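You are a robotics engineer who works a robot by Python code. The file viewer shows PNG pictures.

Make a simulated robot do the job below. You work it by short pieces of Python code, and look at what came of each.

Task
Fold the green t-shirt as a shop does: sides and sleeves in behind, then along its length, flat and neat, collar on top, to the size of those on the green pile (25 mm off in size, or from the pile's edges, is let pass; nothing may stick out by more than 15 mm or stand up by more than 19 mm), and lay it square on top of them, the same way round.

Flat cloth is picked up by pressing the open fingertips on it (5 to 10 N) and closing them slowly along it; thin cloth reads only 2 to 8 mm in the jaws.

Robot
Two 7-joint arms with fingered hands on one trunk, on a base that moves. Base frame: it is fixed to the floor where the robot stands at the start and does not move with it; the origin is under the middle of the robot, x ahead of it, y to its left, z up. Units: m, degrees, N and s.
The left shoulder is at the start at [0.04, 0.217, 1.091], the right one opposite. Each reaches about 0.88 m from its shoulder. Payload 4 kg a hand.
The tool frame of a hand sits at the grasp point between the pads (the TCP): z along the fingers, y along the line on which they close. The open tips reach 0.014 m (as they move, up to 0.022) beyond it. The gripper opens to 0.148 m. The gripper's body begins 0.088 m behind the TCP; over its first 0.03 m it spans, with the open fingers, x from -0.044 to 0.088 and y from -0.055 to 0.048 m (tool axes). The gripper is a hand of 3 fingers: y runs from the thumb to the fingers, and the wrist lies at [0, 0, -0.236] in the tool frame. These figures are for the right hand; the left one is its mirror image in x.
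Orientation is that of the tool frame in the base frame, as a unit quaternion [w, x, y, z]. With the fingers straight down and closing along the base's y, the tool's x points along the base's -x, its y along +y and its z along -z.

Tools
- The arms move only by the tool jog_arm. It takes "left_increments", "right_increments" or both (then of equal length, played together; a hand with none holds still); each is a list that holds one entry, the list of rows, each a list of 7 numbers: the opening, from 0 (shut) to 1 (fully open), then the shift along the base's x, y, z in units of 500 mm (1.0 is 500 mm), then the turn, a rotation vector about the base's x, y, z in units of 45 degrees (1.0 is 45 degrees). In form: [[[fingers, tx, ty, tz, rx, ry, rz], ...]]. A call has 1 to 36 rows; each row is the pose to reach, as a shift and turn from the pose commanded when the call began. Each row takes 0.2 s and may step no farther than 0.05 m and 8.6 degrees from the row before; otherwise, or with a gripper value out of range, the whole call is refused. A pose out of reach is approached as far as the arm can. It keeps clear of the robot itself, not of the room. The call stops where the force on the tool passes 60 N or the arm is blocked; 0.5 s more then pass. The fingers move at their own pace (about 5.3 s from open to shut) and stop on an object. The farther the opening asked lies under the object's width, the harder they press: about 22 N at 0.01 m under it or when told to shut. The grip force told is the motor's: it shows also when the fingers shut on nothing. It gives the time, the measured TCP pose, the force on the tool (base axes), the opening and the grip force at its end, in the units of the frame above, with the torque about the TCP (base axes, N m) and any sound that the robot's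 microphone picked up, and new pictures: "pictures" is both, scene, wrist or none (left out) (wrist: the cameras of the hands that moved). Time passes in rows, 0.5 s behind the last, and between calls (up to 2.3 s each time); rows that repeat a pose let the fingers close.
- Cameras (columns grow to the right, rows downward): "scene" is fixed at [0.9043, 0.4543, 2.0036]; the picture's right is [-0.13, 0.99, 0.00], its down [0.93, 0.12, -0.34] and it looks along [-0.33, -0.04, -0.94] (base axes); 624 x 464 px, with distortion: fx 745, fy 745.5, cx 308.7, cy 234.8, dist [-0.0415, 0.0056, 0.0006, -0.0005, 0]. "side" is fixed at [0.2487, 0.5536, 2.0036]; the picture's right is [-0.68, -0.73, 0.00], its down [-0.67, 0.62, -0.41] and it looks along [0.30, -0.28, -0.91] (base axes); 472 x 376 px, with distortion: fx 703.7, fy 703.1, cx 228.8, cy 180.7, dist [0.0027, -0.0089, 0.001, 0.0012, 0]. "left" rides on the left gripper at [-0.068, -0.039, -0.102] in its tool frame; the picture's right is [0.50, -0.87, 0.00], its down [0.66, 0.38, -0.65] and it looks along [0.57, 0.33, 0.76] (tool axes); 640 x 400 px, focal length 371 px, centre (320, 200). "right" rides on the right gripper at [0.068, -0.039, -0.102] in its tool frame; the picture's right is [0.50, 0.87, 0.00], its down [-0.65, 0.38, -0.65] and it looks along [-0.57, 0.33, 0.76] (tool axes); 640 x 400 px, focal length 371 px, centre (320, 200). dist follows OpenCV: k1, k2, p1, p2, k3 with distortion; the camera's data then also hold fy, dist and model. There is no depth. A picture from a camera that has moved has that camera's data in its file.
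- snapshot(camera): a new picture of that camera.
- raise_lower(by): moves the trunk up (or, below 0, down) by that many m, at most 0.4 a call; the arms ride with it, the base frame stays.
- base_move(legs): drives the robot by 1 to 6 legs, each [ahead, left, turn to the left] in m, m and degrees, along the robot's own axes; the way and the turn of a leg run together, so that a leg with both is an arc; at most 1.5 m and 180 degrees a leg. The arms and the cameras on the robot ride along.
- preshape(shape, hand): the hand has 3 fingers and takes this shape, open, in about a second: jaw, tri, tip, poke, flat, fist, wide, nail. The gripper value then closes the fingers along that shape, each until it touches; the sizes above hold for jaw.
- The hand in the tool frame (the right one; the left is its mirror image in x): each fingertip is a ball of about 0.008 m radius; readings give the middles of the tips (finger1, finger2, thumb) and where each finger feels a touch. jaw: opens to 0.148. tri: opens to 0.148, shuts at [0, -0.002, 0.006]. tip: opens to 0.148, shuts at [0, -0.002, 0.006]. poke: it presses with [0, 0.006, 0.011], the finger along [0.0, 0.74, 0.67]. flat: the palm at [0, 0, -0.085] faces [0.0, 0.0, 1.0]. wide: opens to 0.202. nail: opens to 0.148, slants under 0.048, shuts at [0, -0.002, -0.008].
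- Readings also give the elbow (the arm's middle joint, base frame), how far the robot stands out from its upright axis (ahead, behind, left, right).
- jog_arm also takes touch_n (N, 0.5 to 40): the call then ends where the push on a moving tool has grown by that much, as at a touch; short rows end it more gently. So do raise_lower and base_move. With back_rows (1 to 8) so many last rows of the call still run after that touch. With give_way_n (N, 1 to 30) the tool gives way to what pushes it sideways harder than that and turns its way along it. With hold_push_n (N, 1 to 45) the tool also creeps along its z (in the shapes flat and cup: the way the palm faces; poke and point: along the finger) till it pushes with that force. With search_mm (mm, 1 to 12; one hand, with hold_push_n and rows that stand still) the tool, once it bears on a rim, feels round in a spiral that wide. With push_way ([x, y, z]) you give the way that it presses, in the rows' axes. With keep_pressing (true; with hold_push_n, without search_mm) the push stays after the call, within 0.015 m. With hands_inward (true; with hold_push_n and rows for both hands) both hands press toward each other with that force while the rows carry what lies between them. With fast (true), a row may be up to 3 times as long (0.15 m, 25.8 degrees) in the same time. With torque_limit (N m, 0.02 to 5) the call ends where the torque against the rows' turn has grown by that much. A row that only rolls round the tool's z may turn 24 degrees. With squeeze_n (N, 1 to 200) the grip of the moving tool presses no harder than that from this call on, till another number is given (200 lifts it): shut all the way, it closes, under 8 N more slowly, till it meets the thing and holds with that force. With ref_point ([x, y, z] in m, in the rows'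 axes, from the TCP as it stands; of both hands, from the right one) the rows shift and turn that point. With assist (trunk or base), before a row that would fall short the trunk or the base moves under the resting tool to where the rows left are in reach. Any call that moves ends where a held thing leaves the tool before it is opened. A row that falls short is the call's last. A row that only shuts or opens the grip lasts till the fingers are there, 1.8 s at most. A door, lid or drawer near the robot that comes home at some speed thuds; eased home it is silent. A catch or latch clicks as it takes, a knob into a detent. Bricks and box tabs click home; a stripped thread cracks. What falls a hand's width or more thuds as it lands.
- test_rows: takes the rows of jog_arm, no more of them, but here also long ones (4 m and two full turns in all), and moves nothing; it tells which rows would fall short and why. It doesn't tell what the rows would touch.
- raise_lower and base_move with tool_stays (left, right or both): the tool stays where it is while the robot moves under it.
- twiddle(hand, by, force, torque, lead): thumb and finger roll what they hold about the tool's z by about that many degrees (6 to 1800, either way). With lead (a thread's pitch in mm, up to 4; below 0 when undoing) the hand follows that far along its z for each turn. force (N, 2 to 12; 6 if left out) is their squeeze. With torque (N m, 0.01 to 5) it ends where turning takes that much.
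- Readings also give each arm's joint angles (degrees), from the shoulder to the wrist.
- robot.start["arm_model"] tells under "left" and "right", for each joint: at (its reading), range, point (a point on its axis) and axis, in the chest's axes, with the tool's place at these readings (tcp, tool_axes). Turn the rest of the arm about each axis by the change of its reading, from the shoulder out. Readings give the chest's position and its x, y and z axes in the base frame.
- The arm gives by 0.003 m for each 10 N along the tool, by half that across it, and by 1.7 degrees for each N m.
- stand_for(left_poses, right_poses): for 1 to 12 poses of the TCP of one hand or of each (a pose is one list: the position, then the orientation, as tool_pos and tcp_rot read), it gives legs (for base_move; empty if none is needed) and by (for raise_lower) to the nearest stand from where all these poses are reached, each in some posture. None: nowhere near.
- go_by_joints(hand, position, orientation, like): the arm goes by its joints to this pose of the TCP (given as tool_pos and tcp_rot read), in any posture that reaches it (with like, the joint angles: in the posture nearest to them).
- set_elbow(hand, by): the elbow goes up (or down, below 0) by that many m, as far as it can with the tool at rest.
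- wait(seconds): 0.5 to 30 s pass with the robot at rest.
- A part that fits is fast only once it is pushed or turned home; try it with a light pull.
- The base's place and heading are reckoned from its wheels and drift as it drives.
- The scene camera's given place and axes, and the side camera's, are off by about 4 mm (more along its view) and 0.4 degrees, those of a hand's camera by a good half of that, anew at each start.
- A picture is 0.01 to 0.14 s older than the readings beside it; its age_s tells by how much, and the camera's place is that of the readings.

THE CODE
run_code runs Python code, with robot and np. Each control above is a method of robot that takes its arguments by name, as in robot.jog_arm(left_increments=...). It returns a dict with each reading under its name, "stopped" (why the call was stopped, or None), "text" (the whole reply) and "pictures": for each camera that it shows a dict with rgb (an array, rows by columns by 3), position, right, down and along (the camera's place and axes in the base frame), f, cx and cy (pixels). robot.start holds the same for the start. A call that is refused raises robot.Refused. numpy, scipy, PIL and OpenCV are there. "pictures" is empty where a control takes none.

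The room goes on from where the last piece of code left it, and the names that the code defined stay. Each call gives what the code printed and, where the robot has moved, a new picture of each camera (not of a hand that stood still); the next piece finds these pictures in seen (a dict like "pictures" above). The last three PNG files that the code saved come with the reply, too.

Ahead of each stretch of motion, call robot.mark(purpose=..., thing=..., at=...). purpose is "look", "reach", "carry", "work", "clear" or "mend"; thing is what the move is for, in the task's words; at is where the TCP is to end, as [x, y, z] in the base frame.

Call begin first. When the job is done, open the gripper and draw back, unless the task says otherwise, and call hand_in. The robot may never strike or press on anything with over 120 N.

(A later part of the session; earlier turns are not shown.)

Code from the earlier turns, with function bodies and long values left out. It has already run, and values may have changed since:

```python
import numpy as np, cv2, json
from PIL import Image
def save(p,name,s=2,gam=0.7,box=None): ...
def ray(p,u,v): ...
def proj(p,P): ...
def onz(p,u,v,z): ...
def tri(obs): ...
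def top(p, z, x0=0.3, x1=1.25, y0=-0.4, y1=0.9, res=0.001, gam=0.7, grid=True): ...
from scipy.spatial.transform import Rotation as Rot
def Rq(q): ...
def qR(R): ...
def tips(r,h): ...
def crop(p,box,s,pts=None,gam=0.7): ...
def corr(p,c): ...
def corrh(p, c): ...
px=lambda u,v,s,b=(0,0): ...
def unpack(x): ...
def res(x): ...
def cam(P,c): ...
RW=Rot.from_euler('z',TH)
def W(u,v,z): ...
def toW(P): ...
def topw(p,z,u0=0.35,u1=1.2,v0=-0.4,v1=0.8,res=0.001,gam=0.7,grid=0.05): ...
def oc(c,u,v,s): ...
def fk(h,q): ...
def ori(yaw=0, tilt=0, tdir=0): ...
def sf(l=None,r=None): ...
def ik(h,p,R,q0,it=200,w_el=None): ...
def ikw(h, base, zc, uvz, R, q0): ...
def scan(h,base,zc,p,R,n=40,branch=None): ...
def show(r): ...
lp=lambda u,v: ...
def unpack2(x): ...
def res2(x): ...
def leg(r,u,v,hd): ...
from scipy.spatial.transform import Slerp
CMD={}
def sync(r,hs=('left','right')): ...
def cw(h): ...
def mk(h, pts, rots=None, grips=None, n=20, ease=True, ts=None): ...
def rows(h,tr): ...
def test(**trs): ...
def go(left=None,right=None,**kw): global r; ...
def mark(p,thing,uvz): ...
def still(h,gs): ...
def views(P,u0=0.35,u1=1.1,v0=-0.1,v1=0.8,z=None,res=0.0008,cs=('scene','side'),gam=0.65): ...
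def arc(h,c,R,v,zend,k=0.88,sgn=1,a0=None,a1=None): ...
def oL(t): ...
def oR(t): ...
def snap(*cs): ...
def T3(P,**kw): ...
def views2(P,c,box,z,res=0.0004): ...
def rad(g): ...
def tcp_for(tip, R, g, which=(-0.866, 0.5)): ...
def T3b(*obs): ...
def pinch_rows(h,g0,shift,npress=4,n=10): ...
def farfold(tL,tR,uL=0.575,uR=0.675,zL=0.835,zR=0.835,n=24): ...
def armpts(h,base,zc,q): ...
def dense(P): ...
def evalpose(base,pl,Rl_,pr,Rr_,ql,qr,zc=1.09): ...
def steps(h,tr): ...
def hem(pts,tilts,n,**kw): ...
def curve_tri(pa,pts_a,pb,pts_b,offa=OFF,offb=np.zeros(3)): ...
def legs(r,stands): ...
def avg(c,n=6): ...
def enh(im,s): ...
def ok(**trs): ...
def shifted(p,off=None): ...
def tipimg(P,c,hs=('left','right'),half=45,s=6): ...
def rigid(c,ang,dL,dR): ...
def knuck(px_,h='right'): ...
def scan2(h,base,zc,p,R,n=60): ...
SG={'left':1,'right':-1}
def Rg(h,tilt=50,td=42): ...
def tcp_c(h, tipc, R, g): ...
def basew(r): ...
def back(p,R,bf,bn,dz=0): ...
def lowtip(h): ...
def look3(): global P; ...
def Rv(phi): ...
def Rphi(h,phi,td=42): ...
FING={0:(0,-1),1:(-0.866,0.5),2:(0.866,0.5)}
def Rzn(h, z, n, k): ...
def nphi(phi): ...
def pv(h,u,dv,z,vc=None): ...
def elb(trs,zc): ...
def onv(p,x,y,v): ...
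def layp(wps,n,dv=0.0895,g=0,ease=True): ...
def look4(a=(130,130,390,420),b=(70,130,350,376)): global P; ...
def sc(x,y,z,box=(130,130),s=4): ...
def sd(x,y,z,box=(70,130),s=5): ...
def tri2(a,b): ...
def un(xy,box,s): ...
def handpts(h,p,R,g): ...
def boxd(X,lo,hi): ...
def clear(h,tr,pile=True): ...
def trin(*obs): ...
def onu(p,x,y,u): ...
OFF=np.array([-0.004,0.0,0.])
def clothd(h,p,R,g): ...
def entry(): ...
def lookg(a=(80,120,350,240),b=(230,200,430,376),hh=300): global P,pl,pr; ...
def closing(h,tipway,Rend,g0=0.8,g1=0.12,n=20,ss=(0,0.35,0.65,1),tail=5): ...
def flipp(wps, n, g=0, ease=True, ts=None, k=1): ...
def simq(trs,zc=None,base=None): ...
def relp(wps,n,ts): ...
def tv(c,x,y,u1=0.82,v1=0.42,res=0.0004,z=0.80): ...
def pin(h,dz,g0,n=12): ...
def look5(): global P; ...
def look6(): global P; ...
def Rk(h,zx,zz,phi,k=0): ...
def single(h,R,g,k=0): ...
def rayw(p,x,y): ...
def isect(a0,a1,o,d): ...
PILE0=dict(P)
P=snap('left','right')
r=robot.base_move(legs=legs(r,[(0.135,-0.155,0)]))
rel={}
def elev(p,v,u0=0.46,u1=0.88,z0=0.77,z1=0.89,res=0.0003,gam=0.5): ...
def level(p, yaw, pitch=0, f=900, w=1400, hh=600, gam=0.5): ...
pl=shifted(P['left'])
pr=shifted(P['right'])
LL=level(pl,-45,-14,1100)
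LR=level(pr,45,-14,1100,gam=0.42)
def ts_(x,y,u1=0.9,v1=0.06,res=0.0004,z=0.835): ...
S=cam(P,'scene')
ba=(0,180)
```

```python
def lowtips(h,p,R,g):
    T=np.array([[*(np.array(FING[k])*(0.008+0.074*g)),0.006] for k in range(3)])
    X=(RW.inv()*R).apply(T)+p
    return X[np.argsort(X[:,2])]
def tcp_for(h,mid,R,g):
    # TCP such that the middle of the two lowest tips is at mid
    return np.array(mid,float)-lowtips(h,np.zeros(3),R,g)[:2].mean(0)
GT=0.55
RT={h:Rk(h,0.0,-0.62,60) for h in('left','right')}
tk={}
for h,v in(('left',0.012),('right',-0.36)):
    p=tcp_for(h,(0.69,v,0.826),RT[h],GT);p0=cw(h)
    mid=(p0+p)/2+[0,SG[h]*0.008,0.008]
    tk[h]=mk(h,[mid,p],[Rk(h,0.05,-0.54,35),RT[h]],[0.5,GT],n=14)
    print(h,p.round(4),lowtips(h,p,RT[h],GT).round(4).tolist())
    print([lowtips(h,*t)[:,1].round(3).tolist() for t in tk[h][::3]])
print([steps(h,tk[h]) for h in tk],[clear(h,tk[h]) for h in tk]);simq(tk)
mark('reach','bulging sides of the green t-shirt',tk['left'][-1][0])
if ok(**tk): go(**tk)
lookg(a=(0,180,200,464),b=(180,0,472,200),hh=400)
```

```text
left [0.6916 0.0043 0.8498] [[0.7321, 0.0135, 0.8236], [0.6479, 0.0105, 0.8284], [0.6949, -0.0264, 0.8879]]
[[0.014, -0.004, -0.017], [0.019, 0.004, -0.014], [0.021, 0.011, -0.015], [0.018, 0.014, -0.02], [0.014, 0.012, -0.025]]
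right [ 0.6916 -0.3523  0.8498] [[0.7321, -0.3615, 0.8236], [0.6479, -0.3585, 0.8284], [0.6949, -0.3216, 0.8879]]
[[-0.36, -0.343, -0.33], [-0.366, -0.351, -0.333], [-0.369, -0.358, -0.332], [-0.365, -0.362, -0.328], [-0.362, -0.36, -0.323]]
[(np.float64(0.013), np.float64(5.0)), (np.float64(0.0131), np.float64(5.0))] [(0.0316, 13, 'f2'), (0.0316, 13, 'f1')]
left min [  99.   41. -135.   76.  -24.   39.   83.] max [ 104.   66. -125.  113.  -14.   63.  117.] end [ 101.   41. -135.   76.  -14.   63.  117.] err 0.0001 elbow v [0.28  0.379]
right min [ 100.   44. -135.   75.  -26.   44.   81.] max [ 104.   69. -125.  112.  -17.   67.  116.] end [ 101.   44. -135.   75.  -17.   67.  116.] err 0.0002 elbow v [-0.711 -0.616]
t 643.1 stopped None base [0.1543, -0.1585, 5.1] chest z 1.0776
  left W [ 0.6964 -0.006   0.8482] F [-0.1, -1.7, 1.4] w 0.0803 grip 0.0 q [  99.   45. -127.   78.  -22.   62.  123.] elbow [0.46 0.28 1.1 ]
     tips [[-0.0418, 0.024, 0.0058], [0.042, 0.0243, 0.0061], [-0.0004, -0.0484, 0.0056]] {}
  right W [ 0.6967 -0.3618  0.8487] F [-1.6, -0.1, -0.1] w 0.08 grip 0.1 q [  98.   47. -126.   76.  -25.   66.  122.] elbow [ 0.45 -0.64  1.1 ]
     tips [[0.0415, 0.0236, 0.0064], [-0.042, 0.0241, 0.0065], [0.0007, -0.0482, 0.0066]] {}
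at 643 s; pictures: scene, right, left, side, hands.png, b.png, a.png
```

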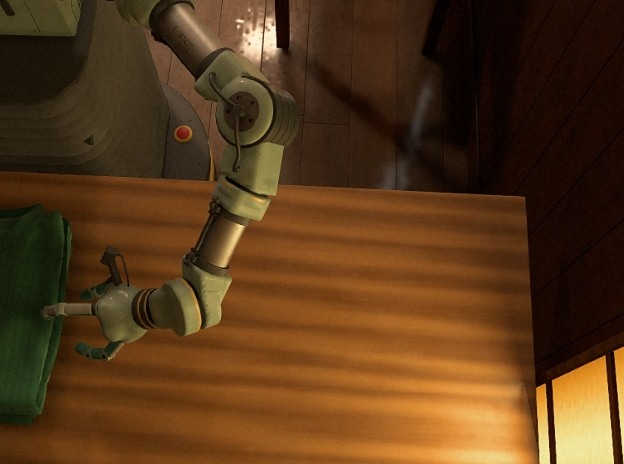

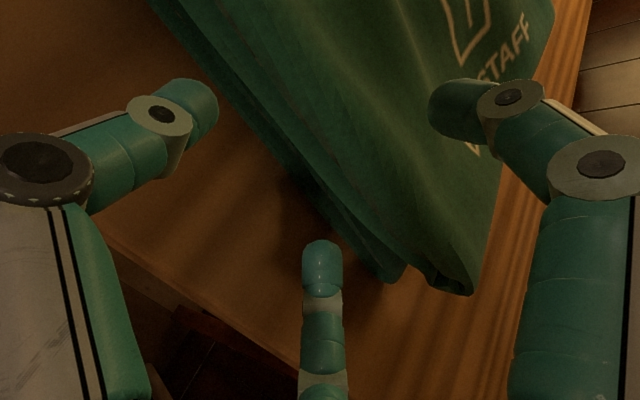

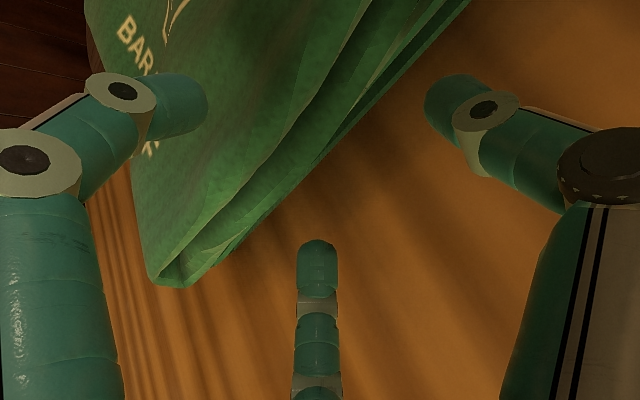

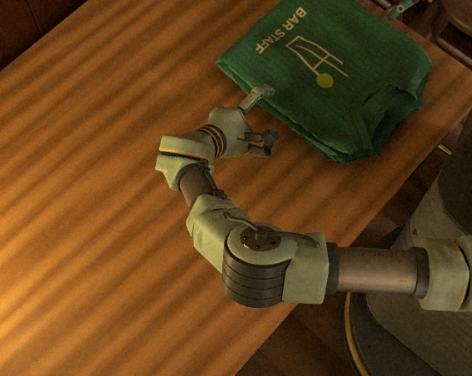

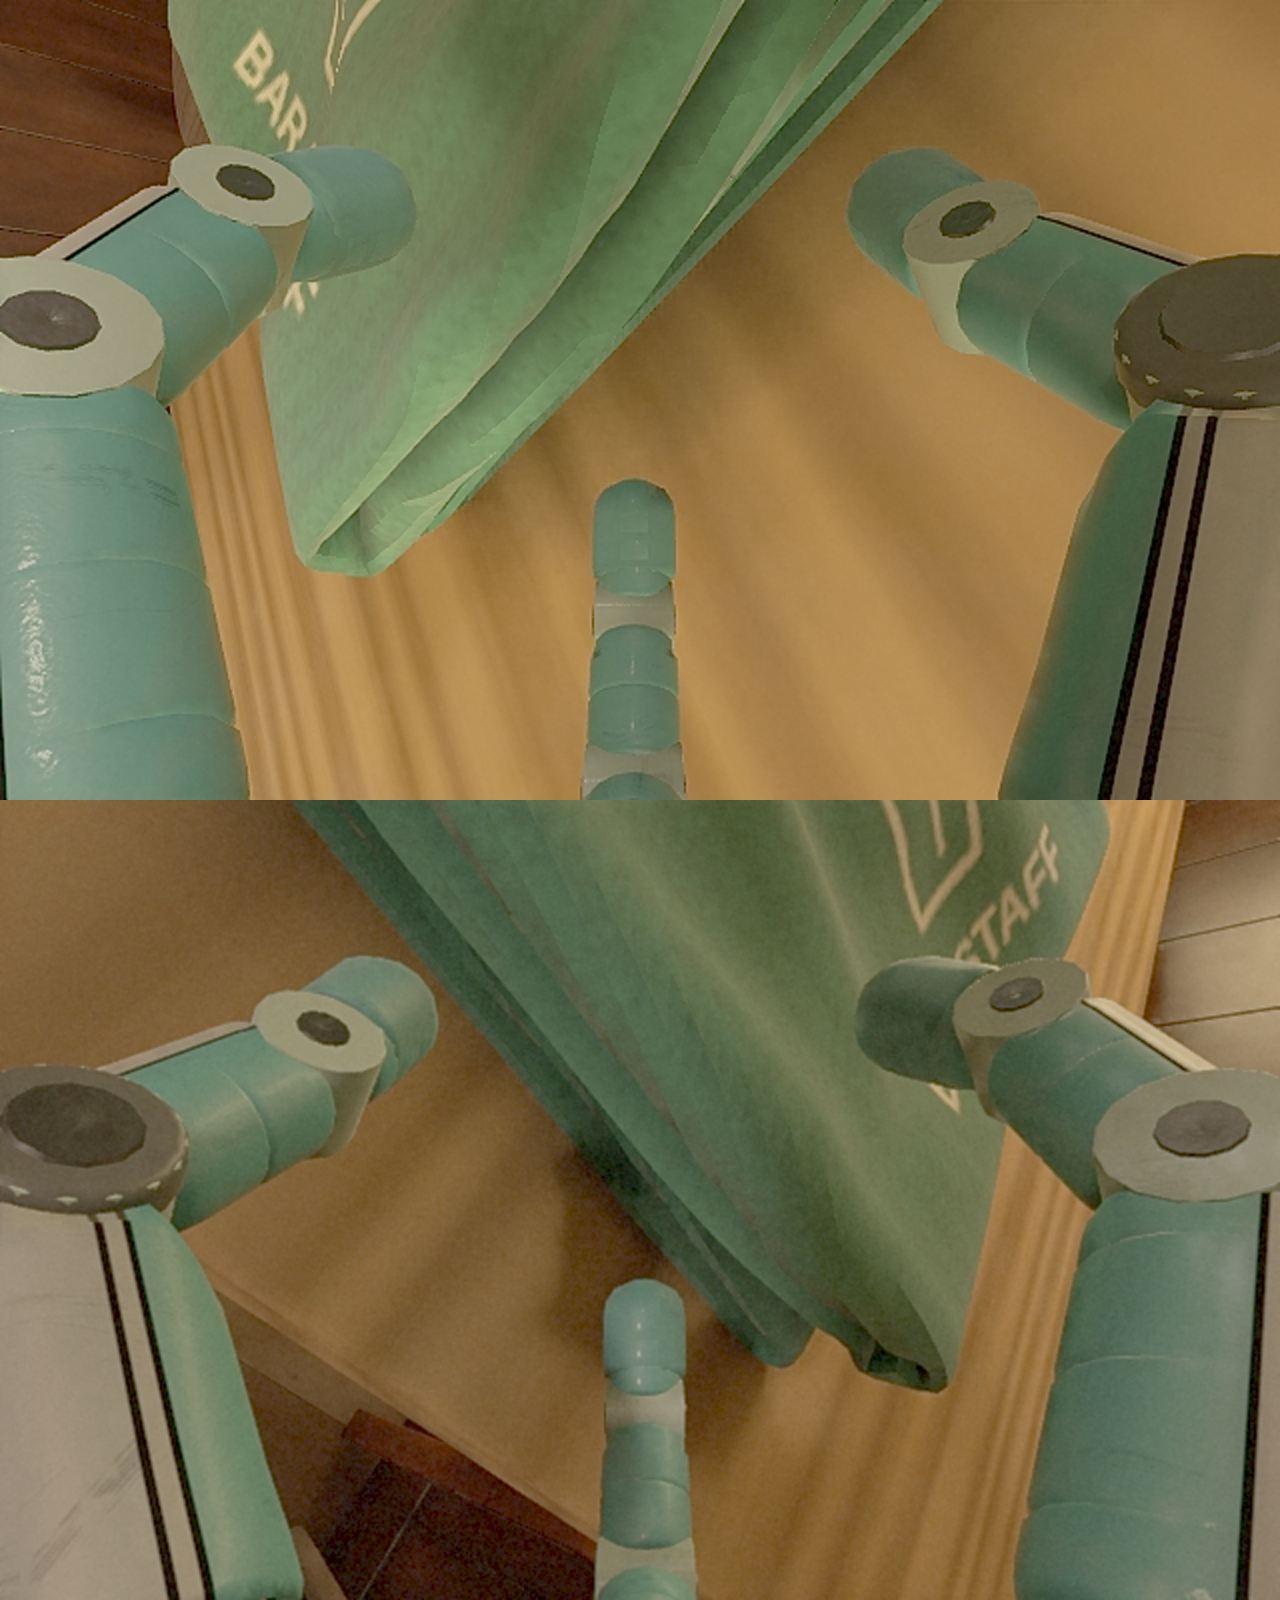

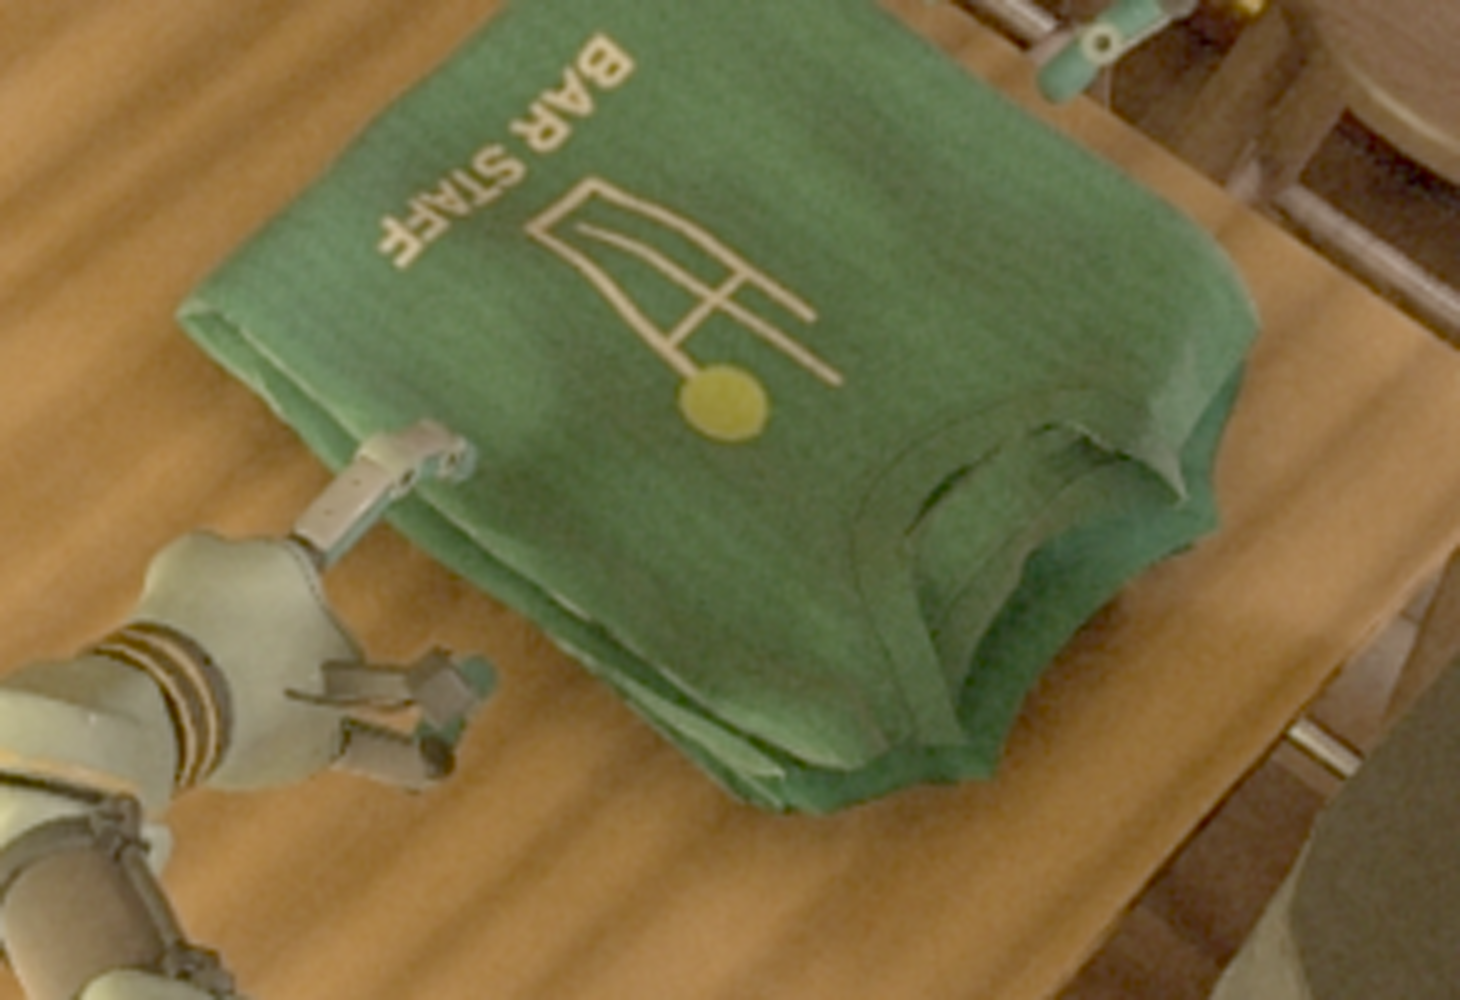

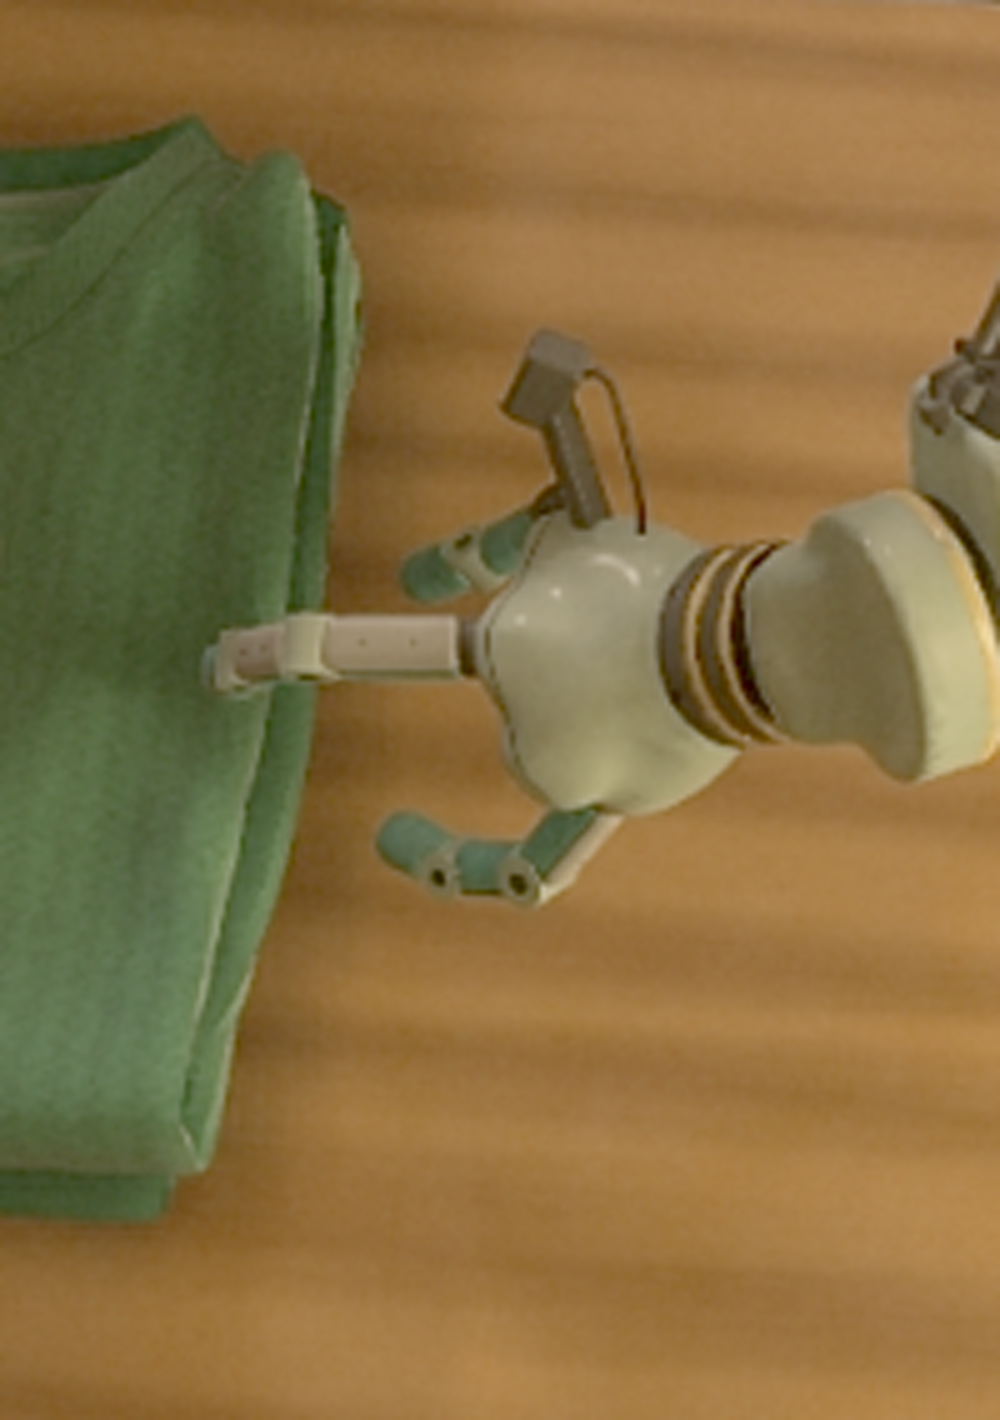

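```python
P['left']=avg('left',6);P['right']=avg('right',10);pl=shifted(P['left']);pr=shifted(P['right'])
print(toW(pl['position']),toW(pr['position']))
def stretch(im,lo=1,hi=99):
    g=im[...,1].astype(float);m=g>0;a,b=np.percentile(g[m],[lo,hi]);return np.clip((im.astype(float)-a*0.9)/(b-a*0.9)*235,0,255).astype(np.uint8)
Image.fromarray(np.vstack([elev(pl,-0.03,0.55,0.88,0.79,0.88,0.00025),elev(LL,-0.03,0.55,0.88,0.79,0.88,0.00025)])).save('eL.png')
Image.fromarray(np.vstack([elev(pr,-0.32,0.55,0.88,0.79,0.88,0.00025,0.4),elev(LR,-0.32,0.55,0.88,0.79,0.88,0.00025,0.4)])).save('eR.png')
Image.fromarray(topw(cam(P,'scene'),0.825,0.46,0.88,-0.14,0.04,0.0003,0.6,0.02)).save('top_scene.png')
# check of the hand's place against the fixed cameras
T=toW(tips(r,'left'))+OFF;print(T.round(4))
print(sc(400,840,T[:,2].min(),(0,180),5),sc(425,573,np.sort(T[:,2])[1],(0,180),5))
```

```text
[0.6261 0.0681 0.9402] [ 0.6265 -0.415   0.9395]
[[ 0.6953 -0.0266  0.8862]
 [ 0.7321  0.0126  0.8219]
 [ 0.6482  0.0095  0.8276]]
[0.7301 0.0146 0.8219] [0.6439 0.0116 0.8276]
at 643 s; pictures: eL.png, eR.png, top_scene.png
```

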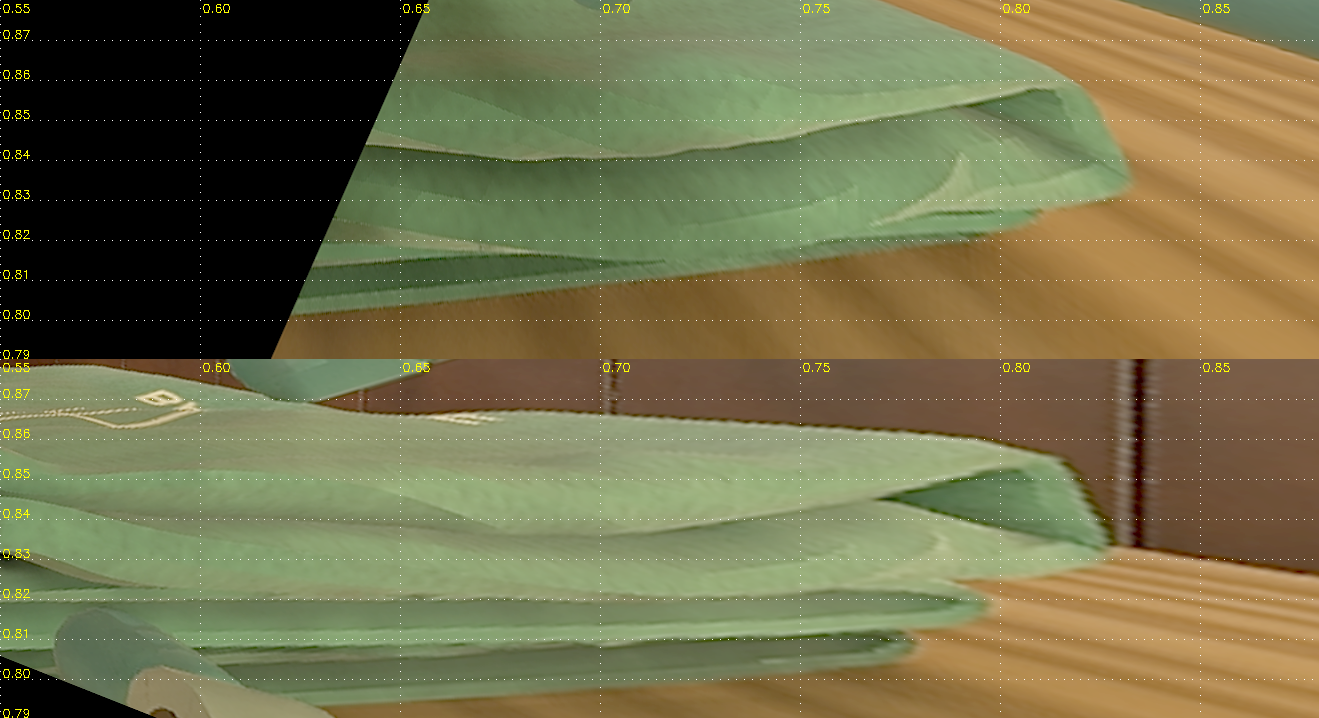

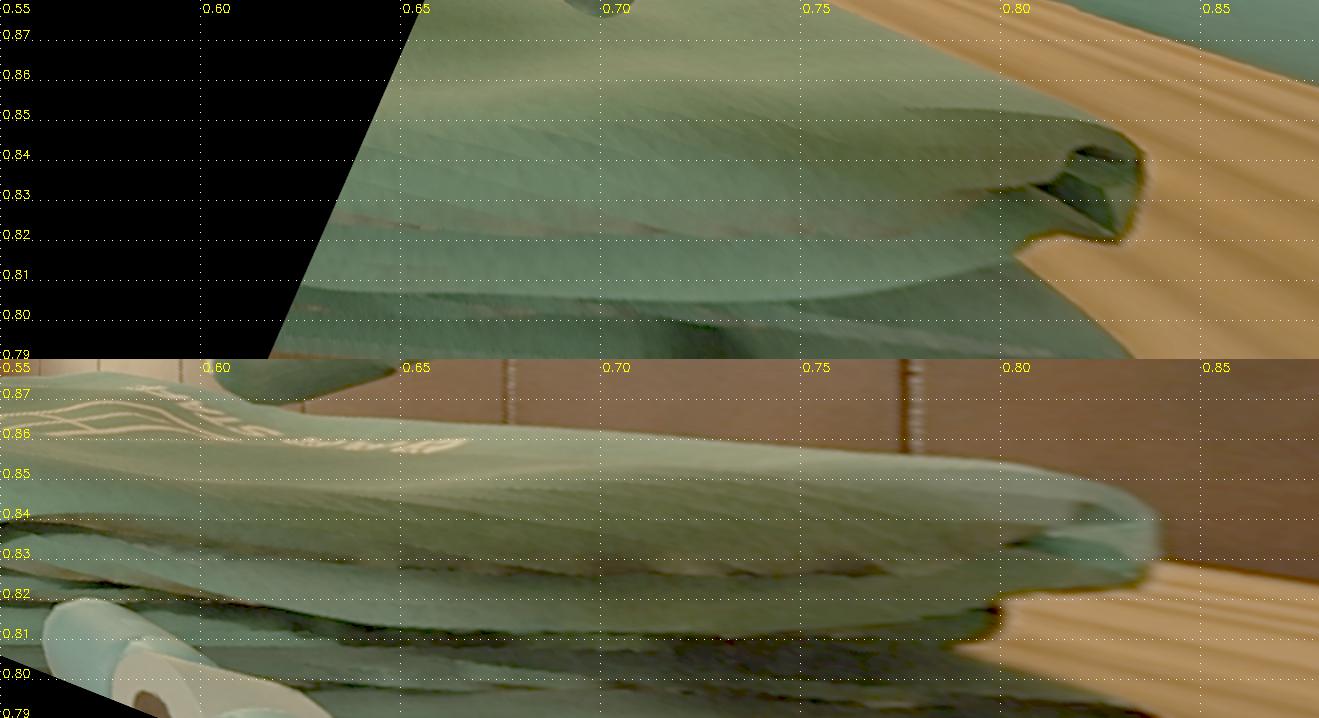

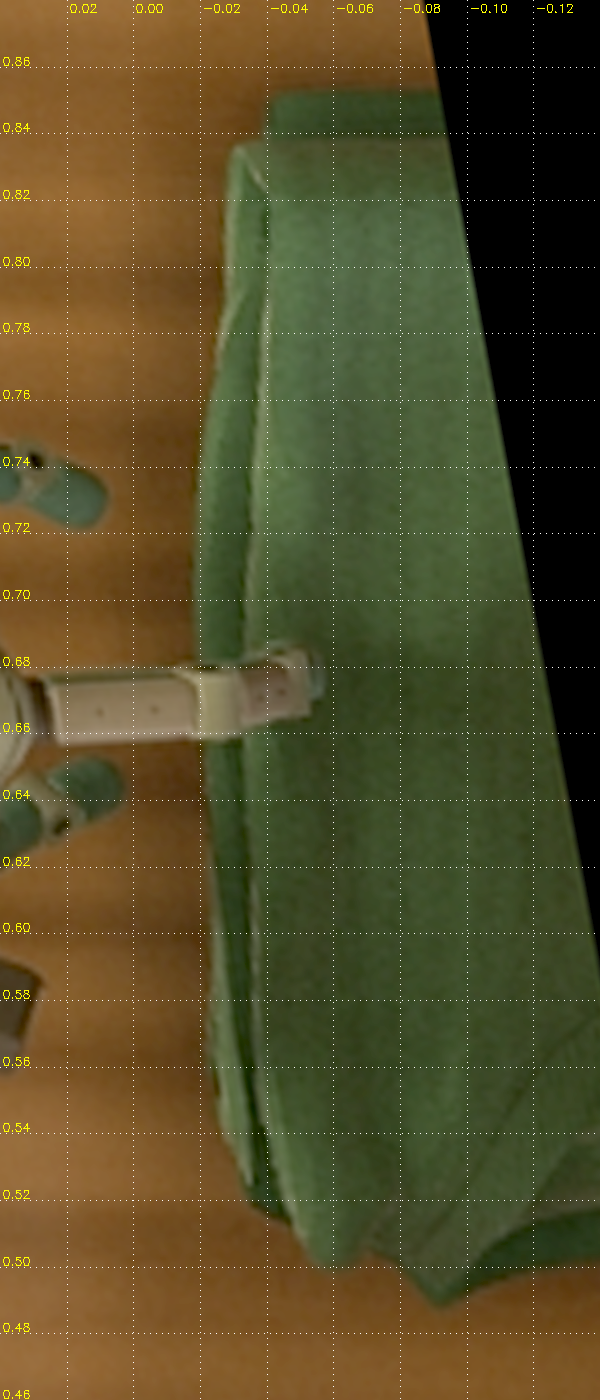

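```python
RT={h:Rk(h,0.0,-0.62,57) for h in('left','right')}
def tippath(h,mids,R,g,n,ease=True,ts=None):
    Rs=R if isinstance(R,list) else [R]*len(mids);gs=g if isinstance(g,list) else [g]*len(mids)
    return mk(h,[tcp_for(h,m,a,b) for m,a,b in zip(mids,Rs,gs)],Rs,gs,n=n,ease=ease,ts=ts)
PRE=dict(P)
tk={'left':tippath('left',[(0.695,-0.011,0.824),(0.695,-0.03,0.831),(0.695,-0.046,0.832)],RT['left'],GT,18,ts=[0,0.3,0.7,1]),
    'right':tippath('right',[(0.695,-0.338,0.825),(0.695,-0.319,0.829),(0.695,-0.303,0.83)],RT['right'],GT,18,ts=[0,0.3,0.7,1])}
print([steps(h,tk[h]) for h in tk],[clear(h,tk[h]) for h in tk])
mark('work','tuck in the sides of the green t-shirt',tk['left'][-1][0])
if ok(**tk): go(**tk)
lookg(a=(0,180,200,464),b=(180,0,472,200),hh=400)
```

```text
[(np.float64(0.0045), np.float64(0.6)), (np.float64(0.0043), np.float64(0.6))] [(0.0068, 12, 'f2'), (0.0047, 12, 'f1')]
t 647.3 stopped None base [0.1543, -0.1585, 5.1] chest z 1.0776
  left W [ 0.6994 -0.0636  0.854 ] F [0.4, -0.5, 1.9] w 0.0811 grip 0.1 q [  99.   40. -125.   82.  -20.   53.  127.] elbow [0.48 0.26 1.11]
     tips [[-0.0418, 0.024, 0.0058], [0.042, 0.0243, 0.0061], [0.0002, -0.049, 0.0062]] {}
  right W [ 0.7003 -0.3049  0.853 ] F [-1.4, -1.9, 2.2] w 0.0803 grip 0.2 q [  98.   43. -124.   80.  -23.   57.  126.] elbow [ 0.47 -0.62  1.1 ]
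     tips [[0.0415, 0.0236, 0.0064], [-0.0412, 0.0241, 0.0061], [-0.0003, -0.0495, 0.0052]] {}
at 648 s; pictures: scene, right, left, side, hands.png, b.png, a.png
```

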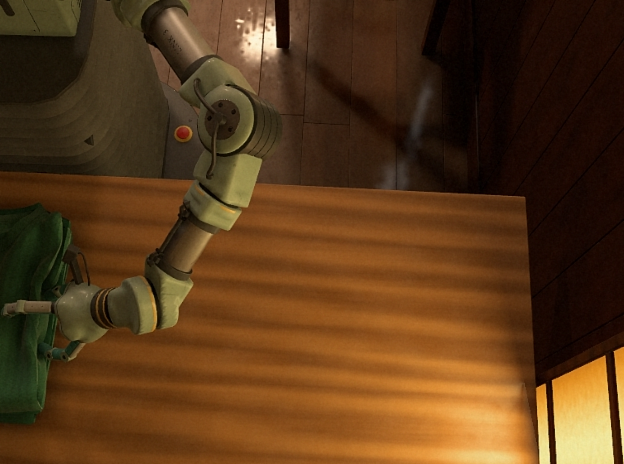

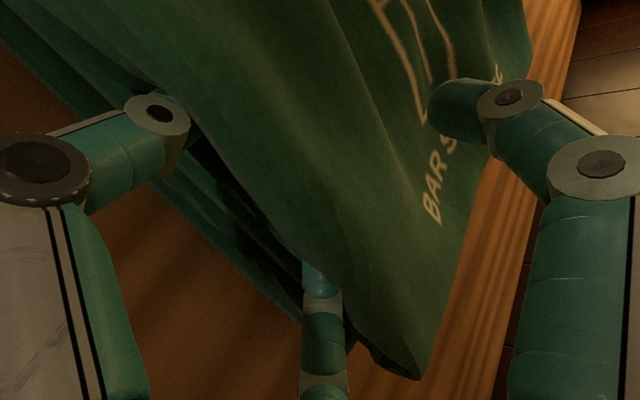

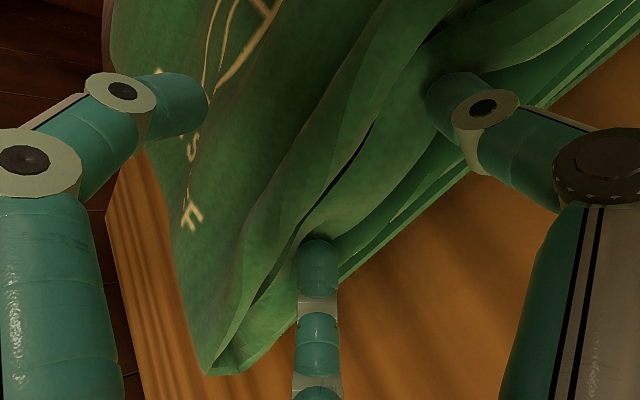

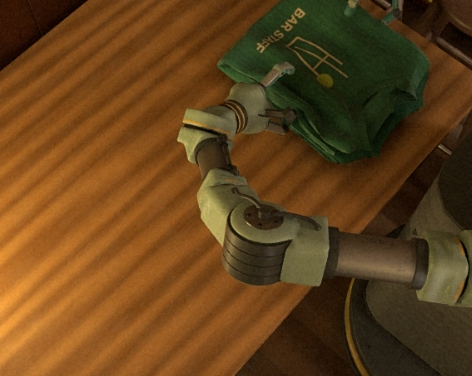

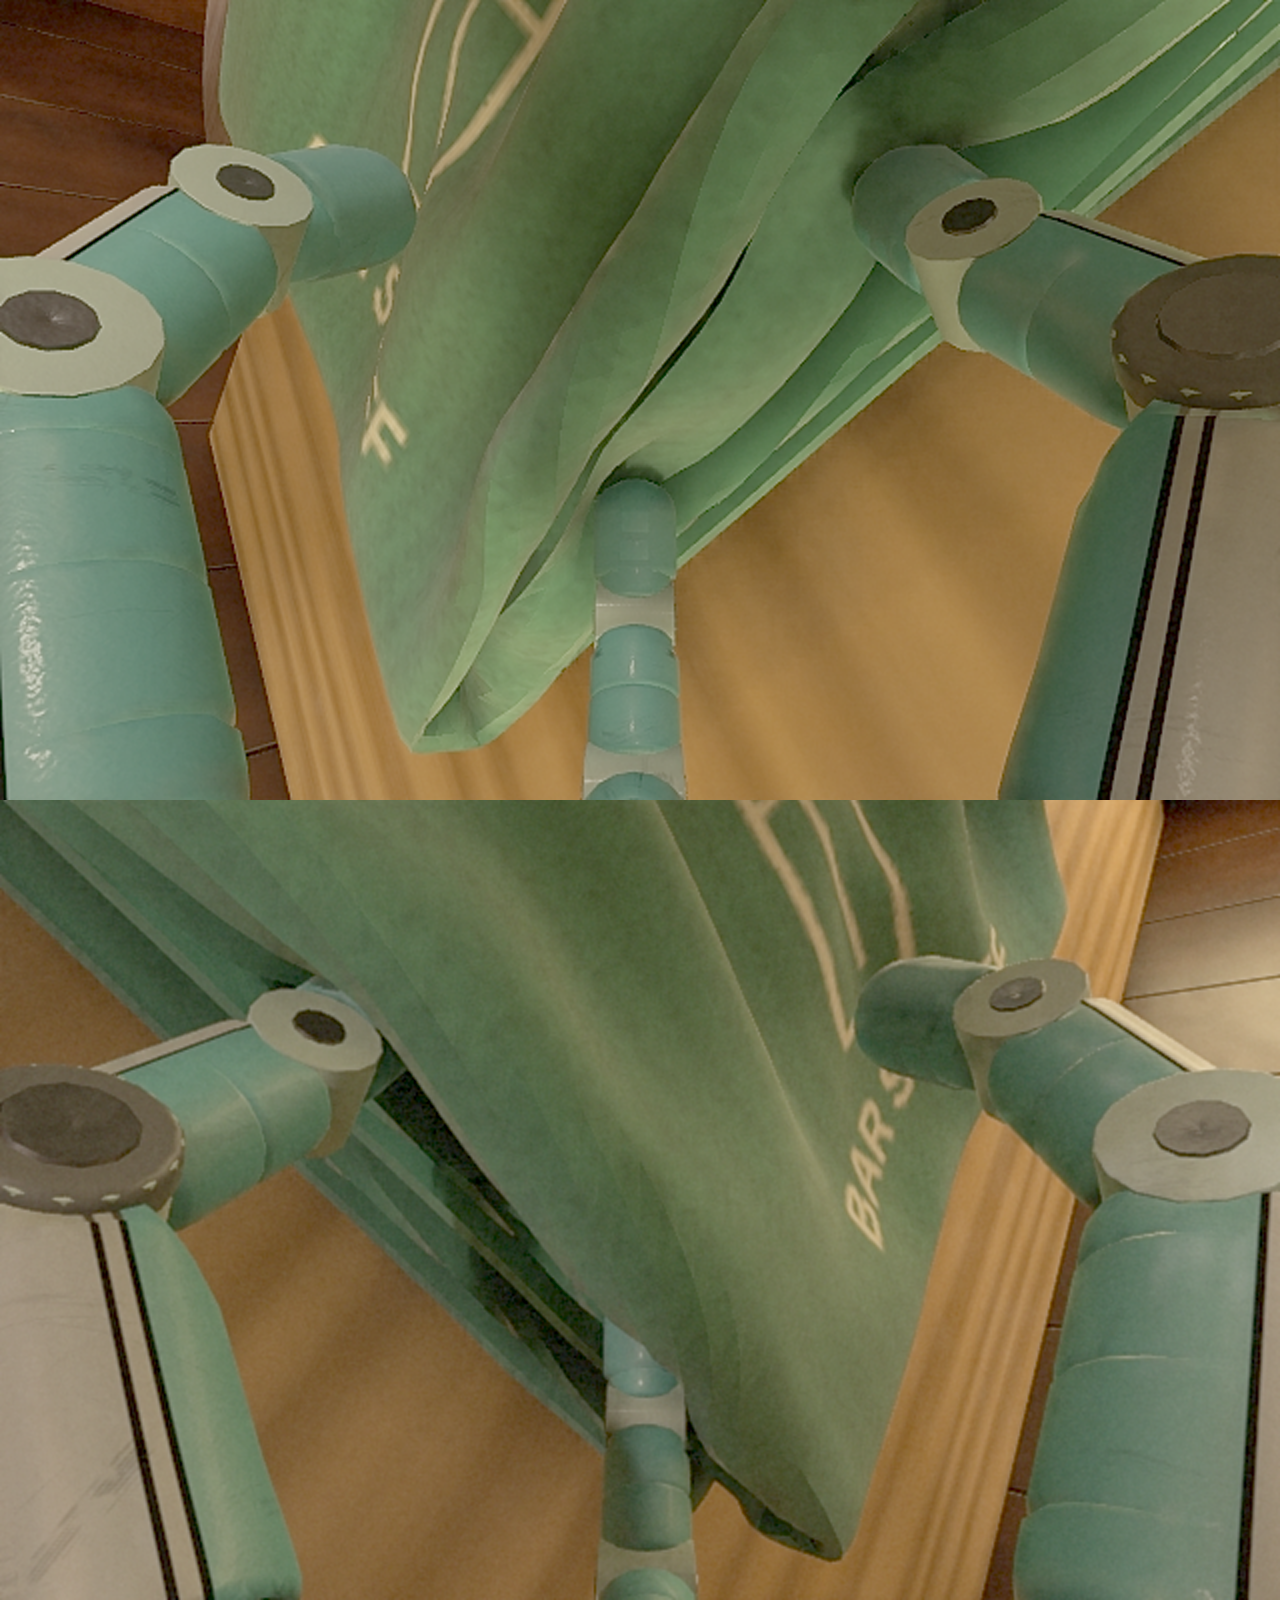

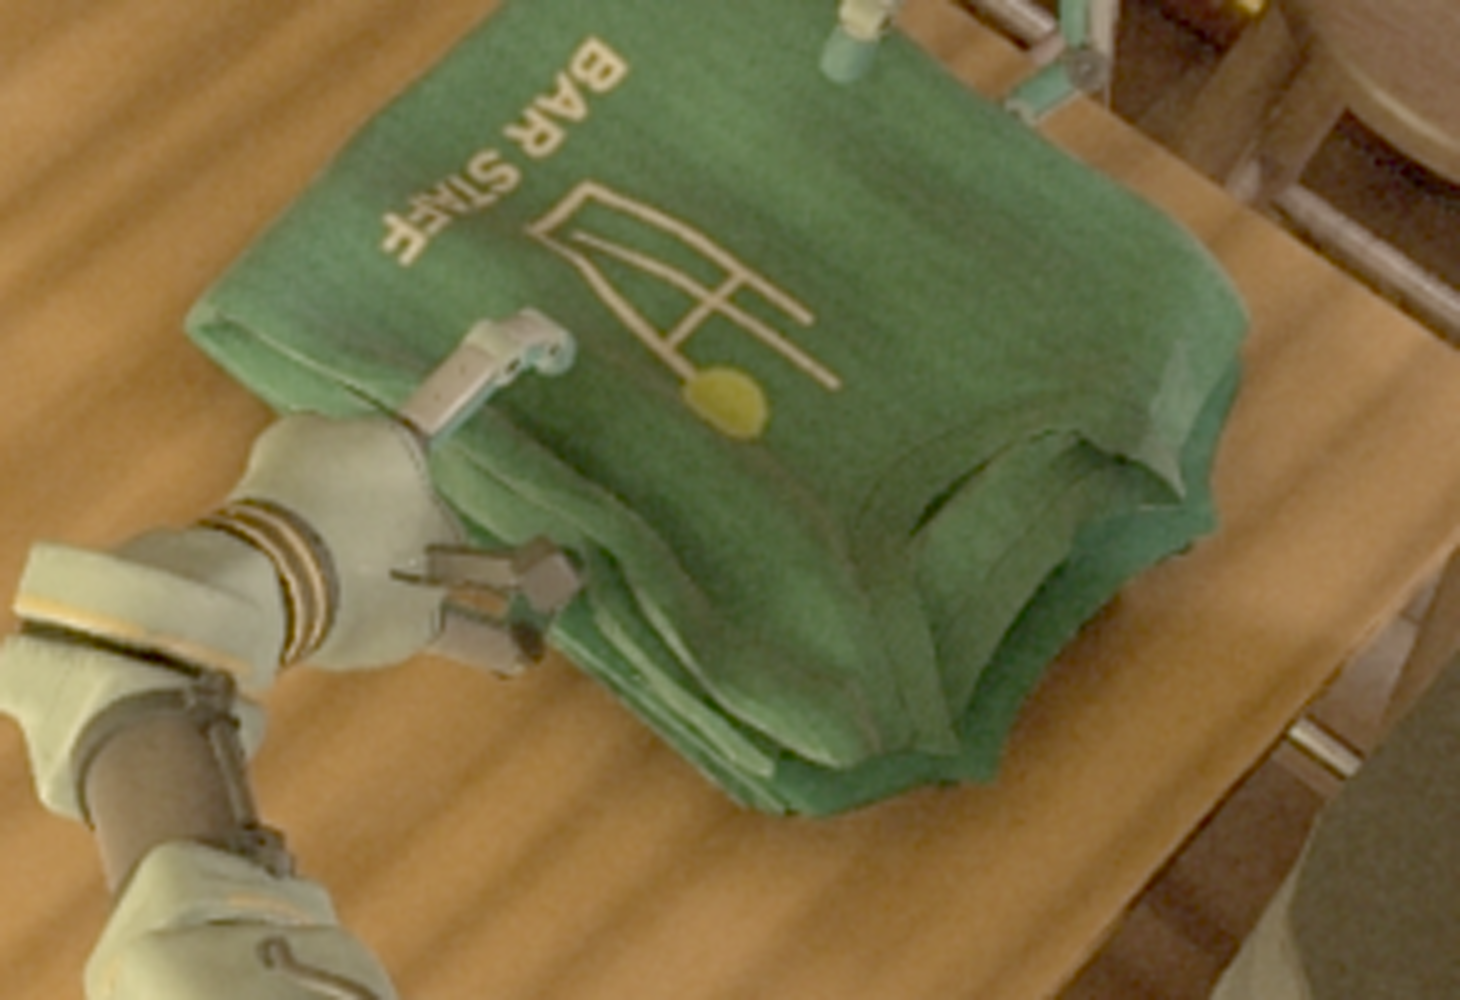

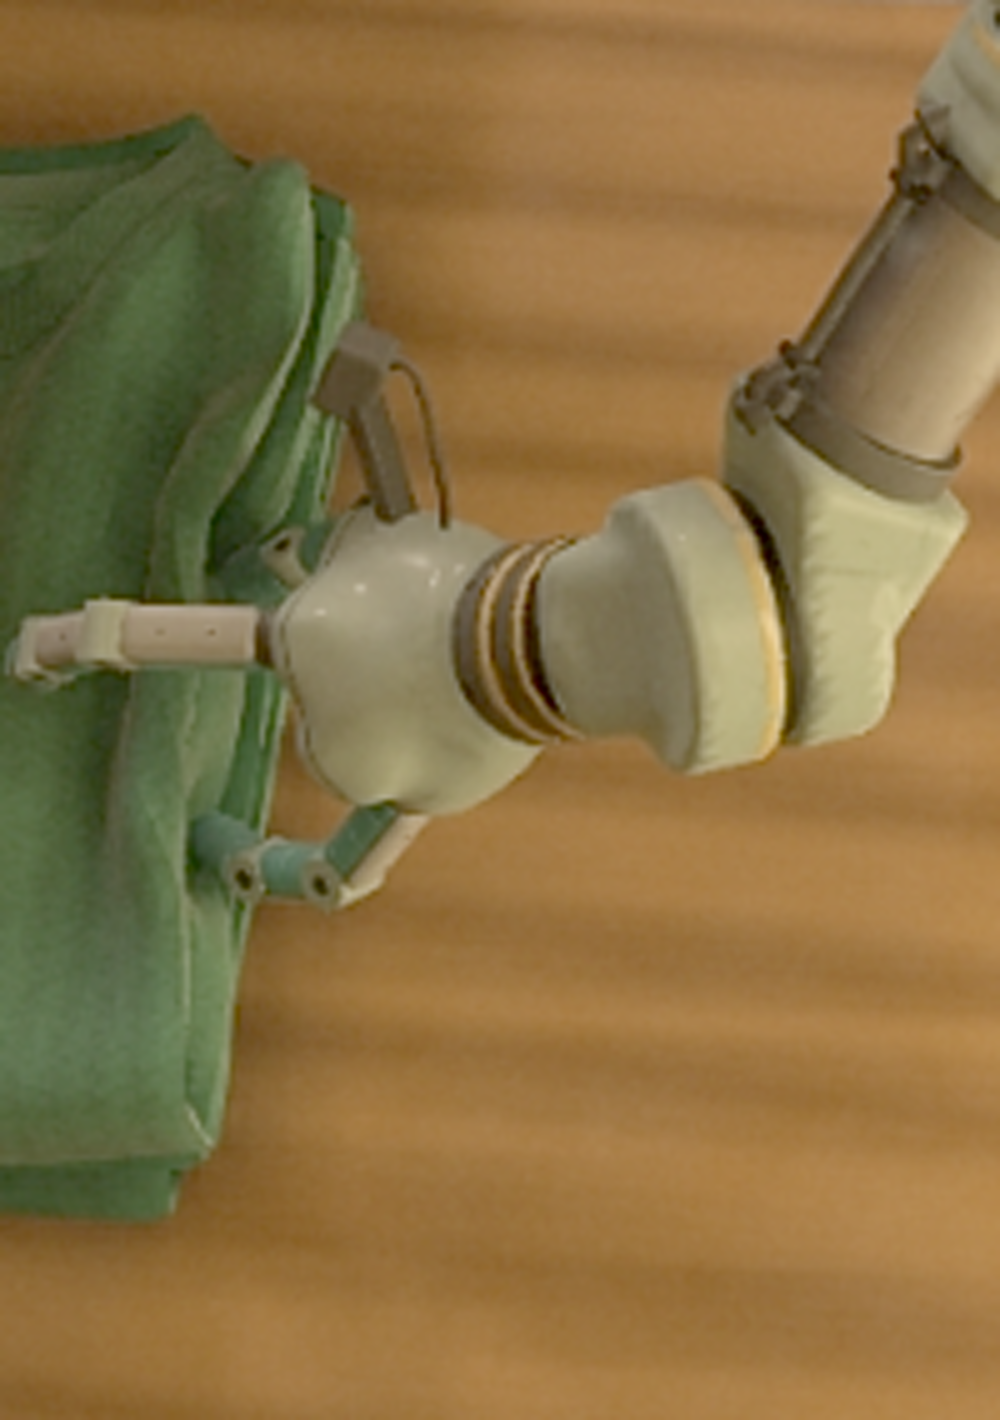

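```python
tk={'left':tippath('left',[(0.695,-0.03,0.833),(0.695,0.008,0.83)],RT['left'],GT,14,ts=[0,0.4,1]),
    'right':tippath('right',[(0.695,-0.312,0.834),(0.695,-0.357,0.833)],RT['right'],GT,14,ts=[0,0.25,1])}
if ok(**tk): go(**tk)
def look2(nl=5,nr=8):
    global P,pl,pr
    P={'left':avg('left',nl),'right':avg('right',nr)};P.update({c:avg(c,4) for c in('scene','side')});pl=shifted(P['left']);pr=shifted(P['right'])
look2()
Image.fromarray(np.vstack([elev(pl,-0.03,0.6,0.88,0.79,0.88,0.00025),elev(pr,-0.32,0.6,0.88,0.79,0.88,0.00025,0.4)])).save('e.png')
Image.fromarray(np.hstack([topw(cam(P,'scene'),0.825,0.46,0.88,-0.14,0.04,0.0004,0.6,0.02),topw(cam(P,'side'),0.835,0.46,0.88,-0.38,0.02,0.0004,0.6)])).save('top.png')
Image.fromarray(np.vstack([crop(P['left'],(0,0,640,330),2,gam=0.5),crop(P['right'],(0,0,640,330),2,gam=0.45)])).save('hands.png')
```

```text
t 650.9 stopped None base [0.1543, -0.1585, 5.1] chest z 1.0776
  left W [ 0.7    -0.0095  0.8515] F [-0.4, -1.7, 1.9] w 0.0807 grip 0.0 q [  98.   44. -126.   78.  -23.   62.  122.] elbow [0.46 0.28 1.1 ]
     tips [[-0.0418, 0.024, 0.0058], [0.042, 0.0243, 0.0061], [0.0002, -0.049, 0.0062]] {}
  right W [ 0.7002 -0.3585  0.8557] F [-1.8, 0.1, -0.7] w 0.0807 grip 0.1 q [  98.   47. -125.   76.  -26.   66.  120.] elbow [ 0.45 -0.64  1.1 ]
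     tips [[0.0415, 0.0236, 0.0064], [-0.0419, 0.0231, 0.0055], [-0.0003, -0.0495, 0.0052]] {}
at 651 s; pictures: scene, right, left, side, e.png, top.png, hands.png
```

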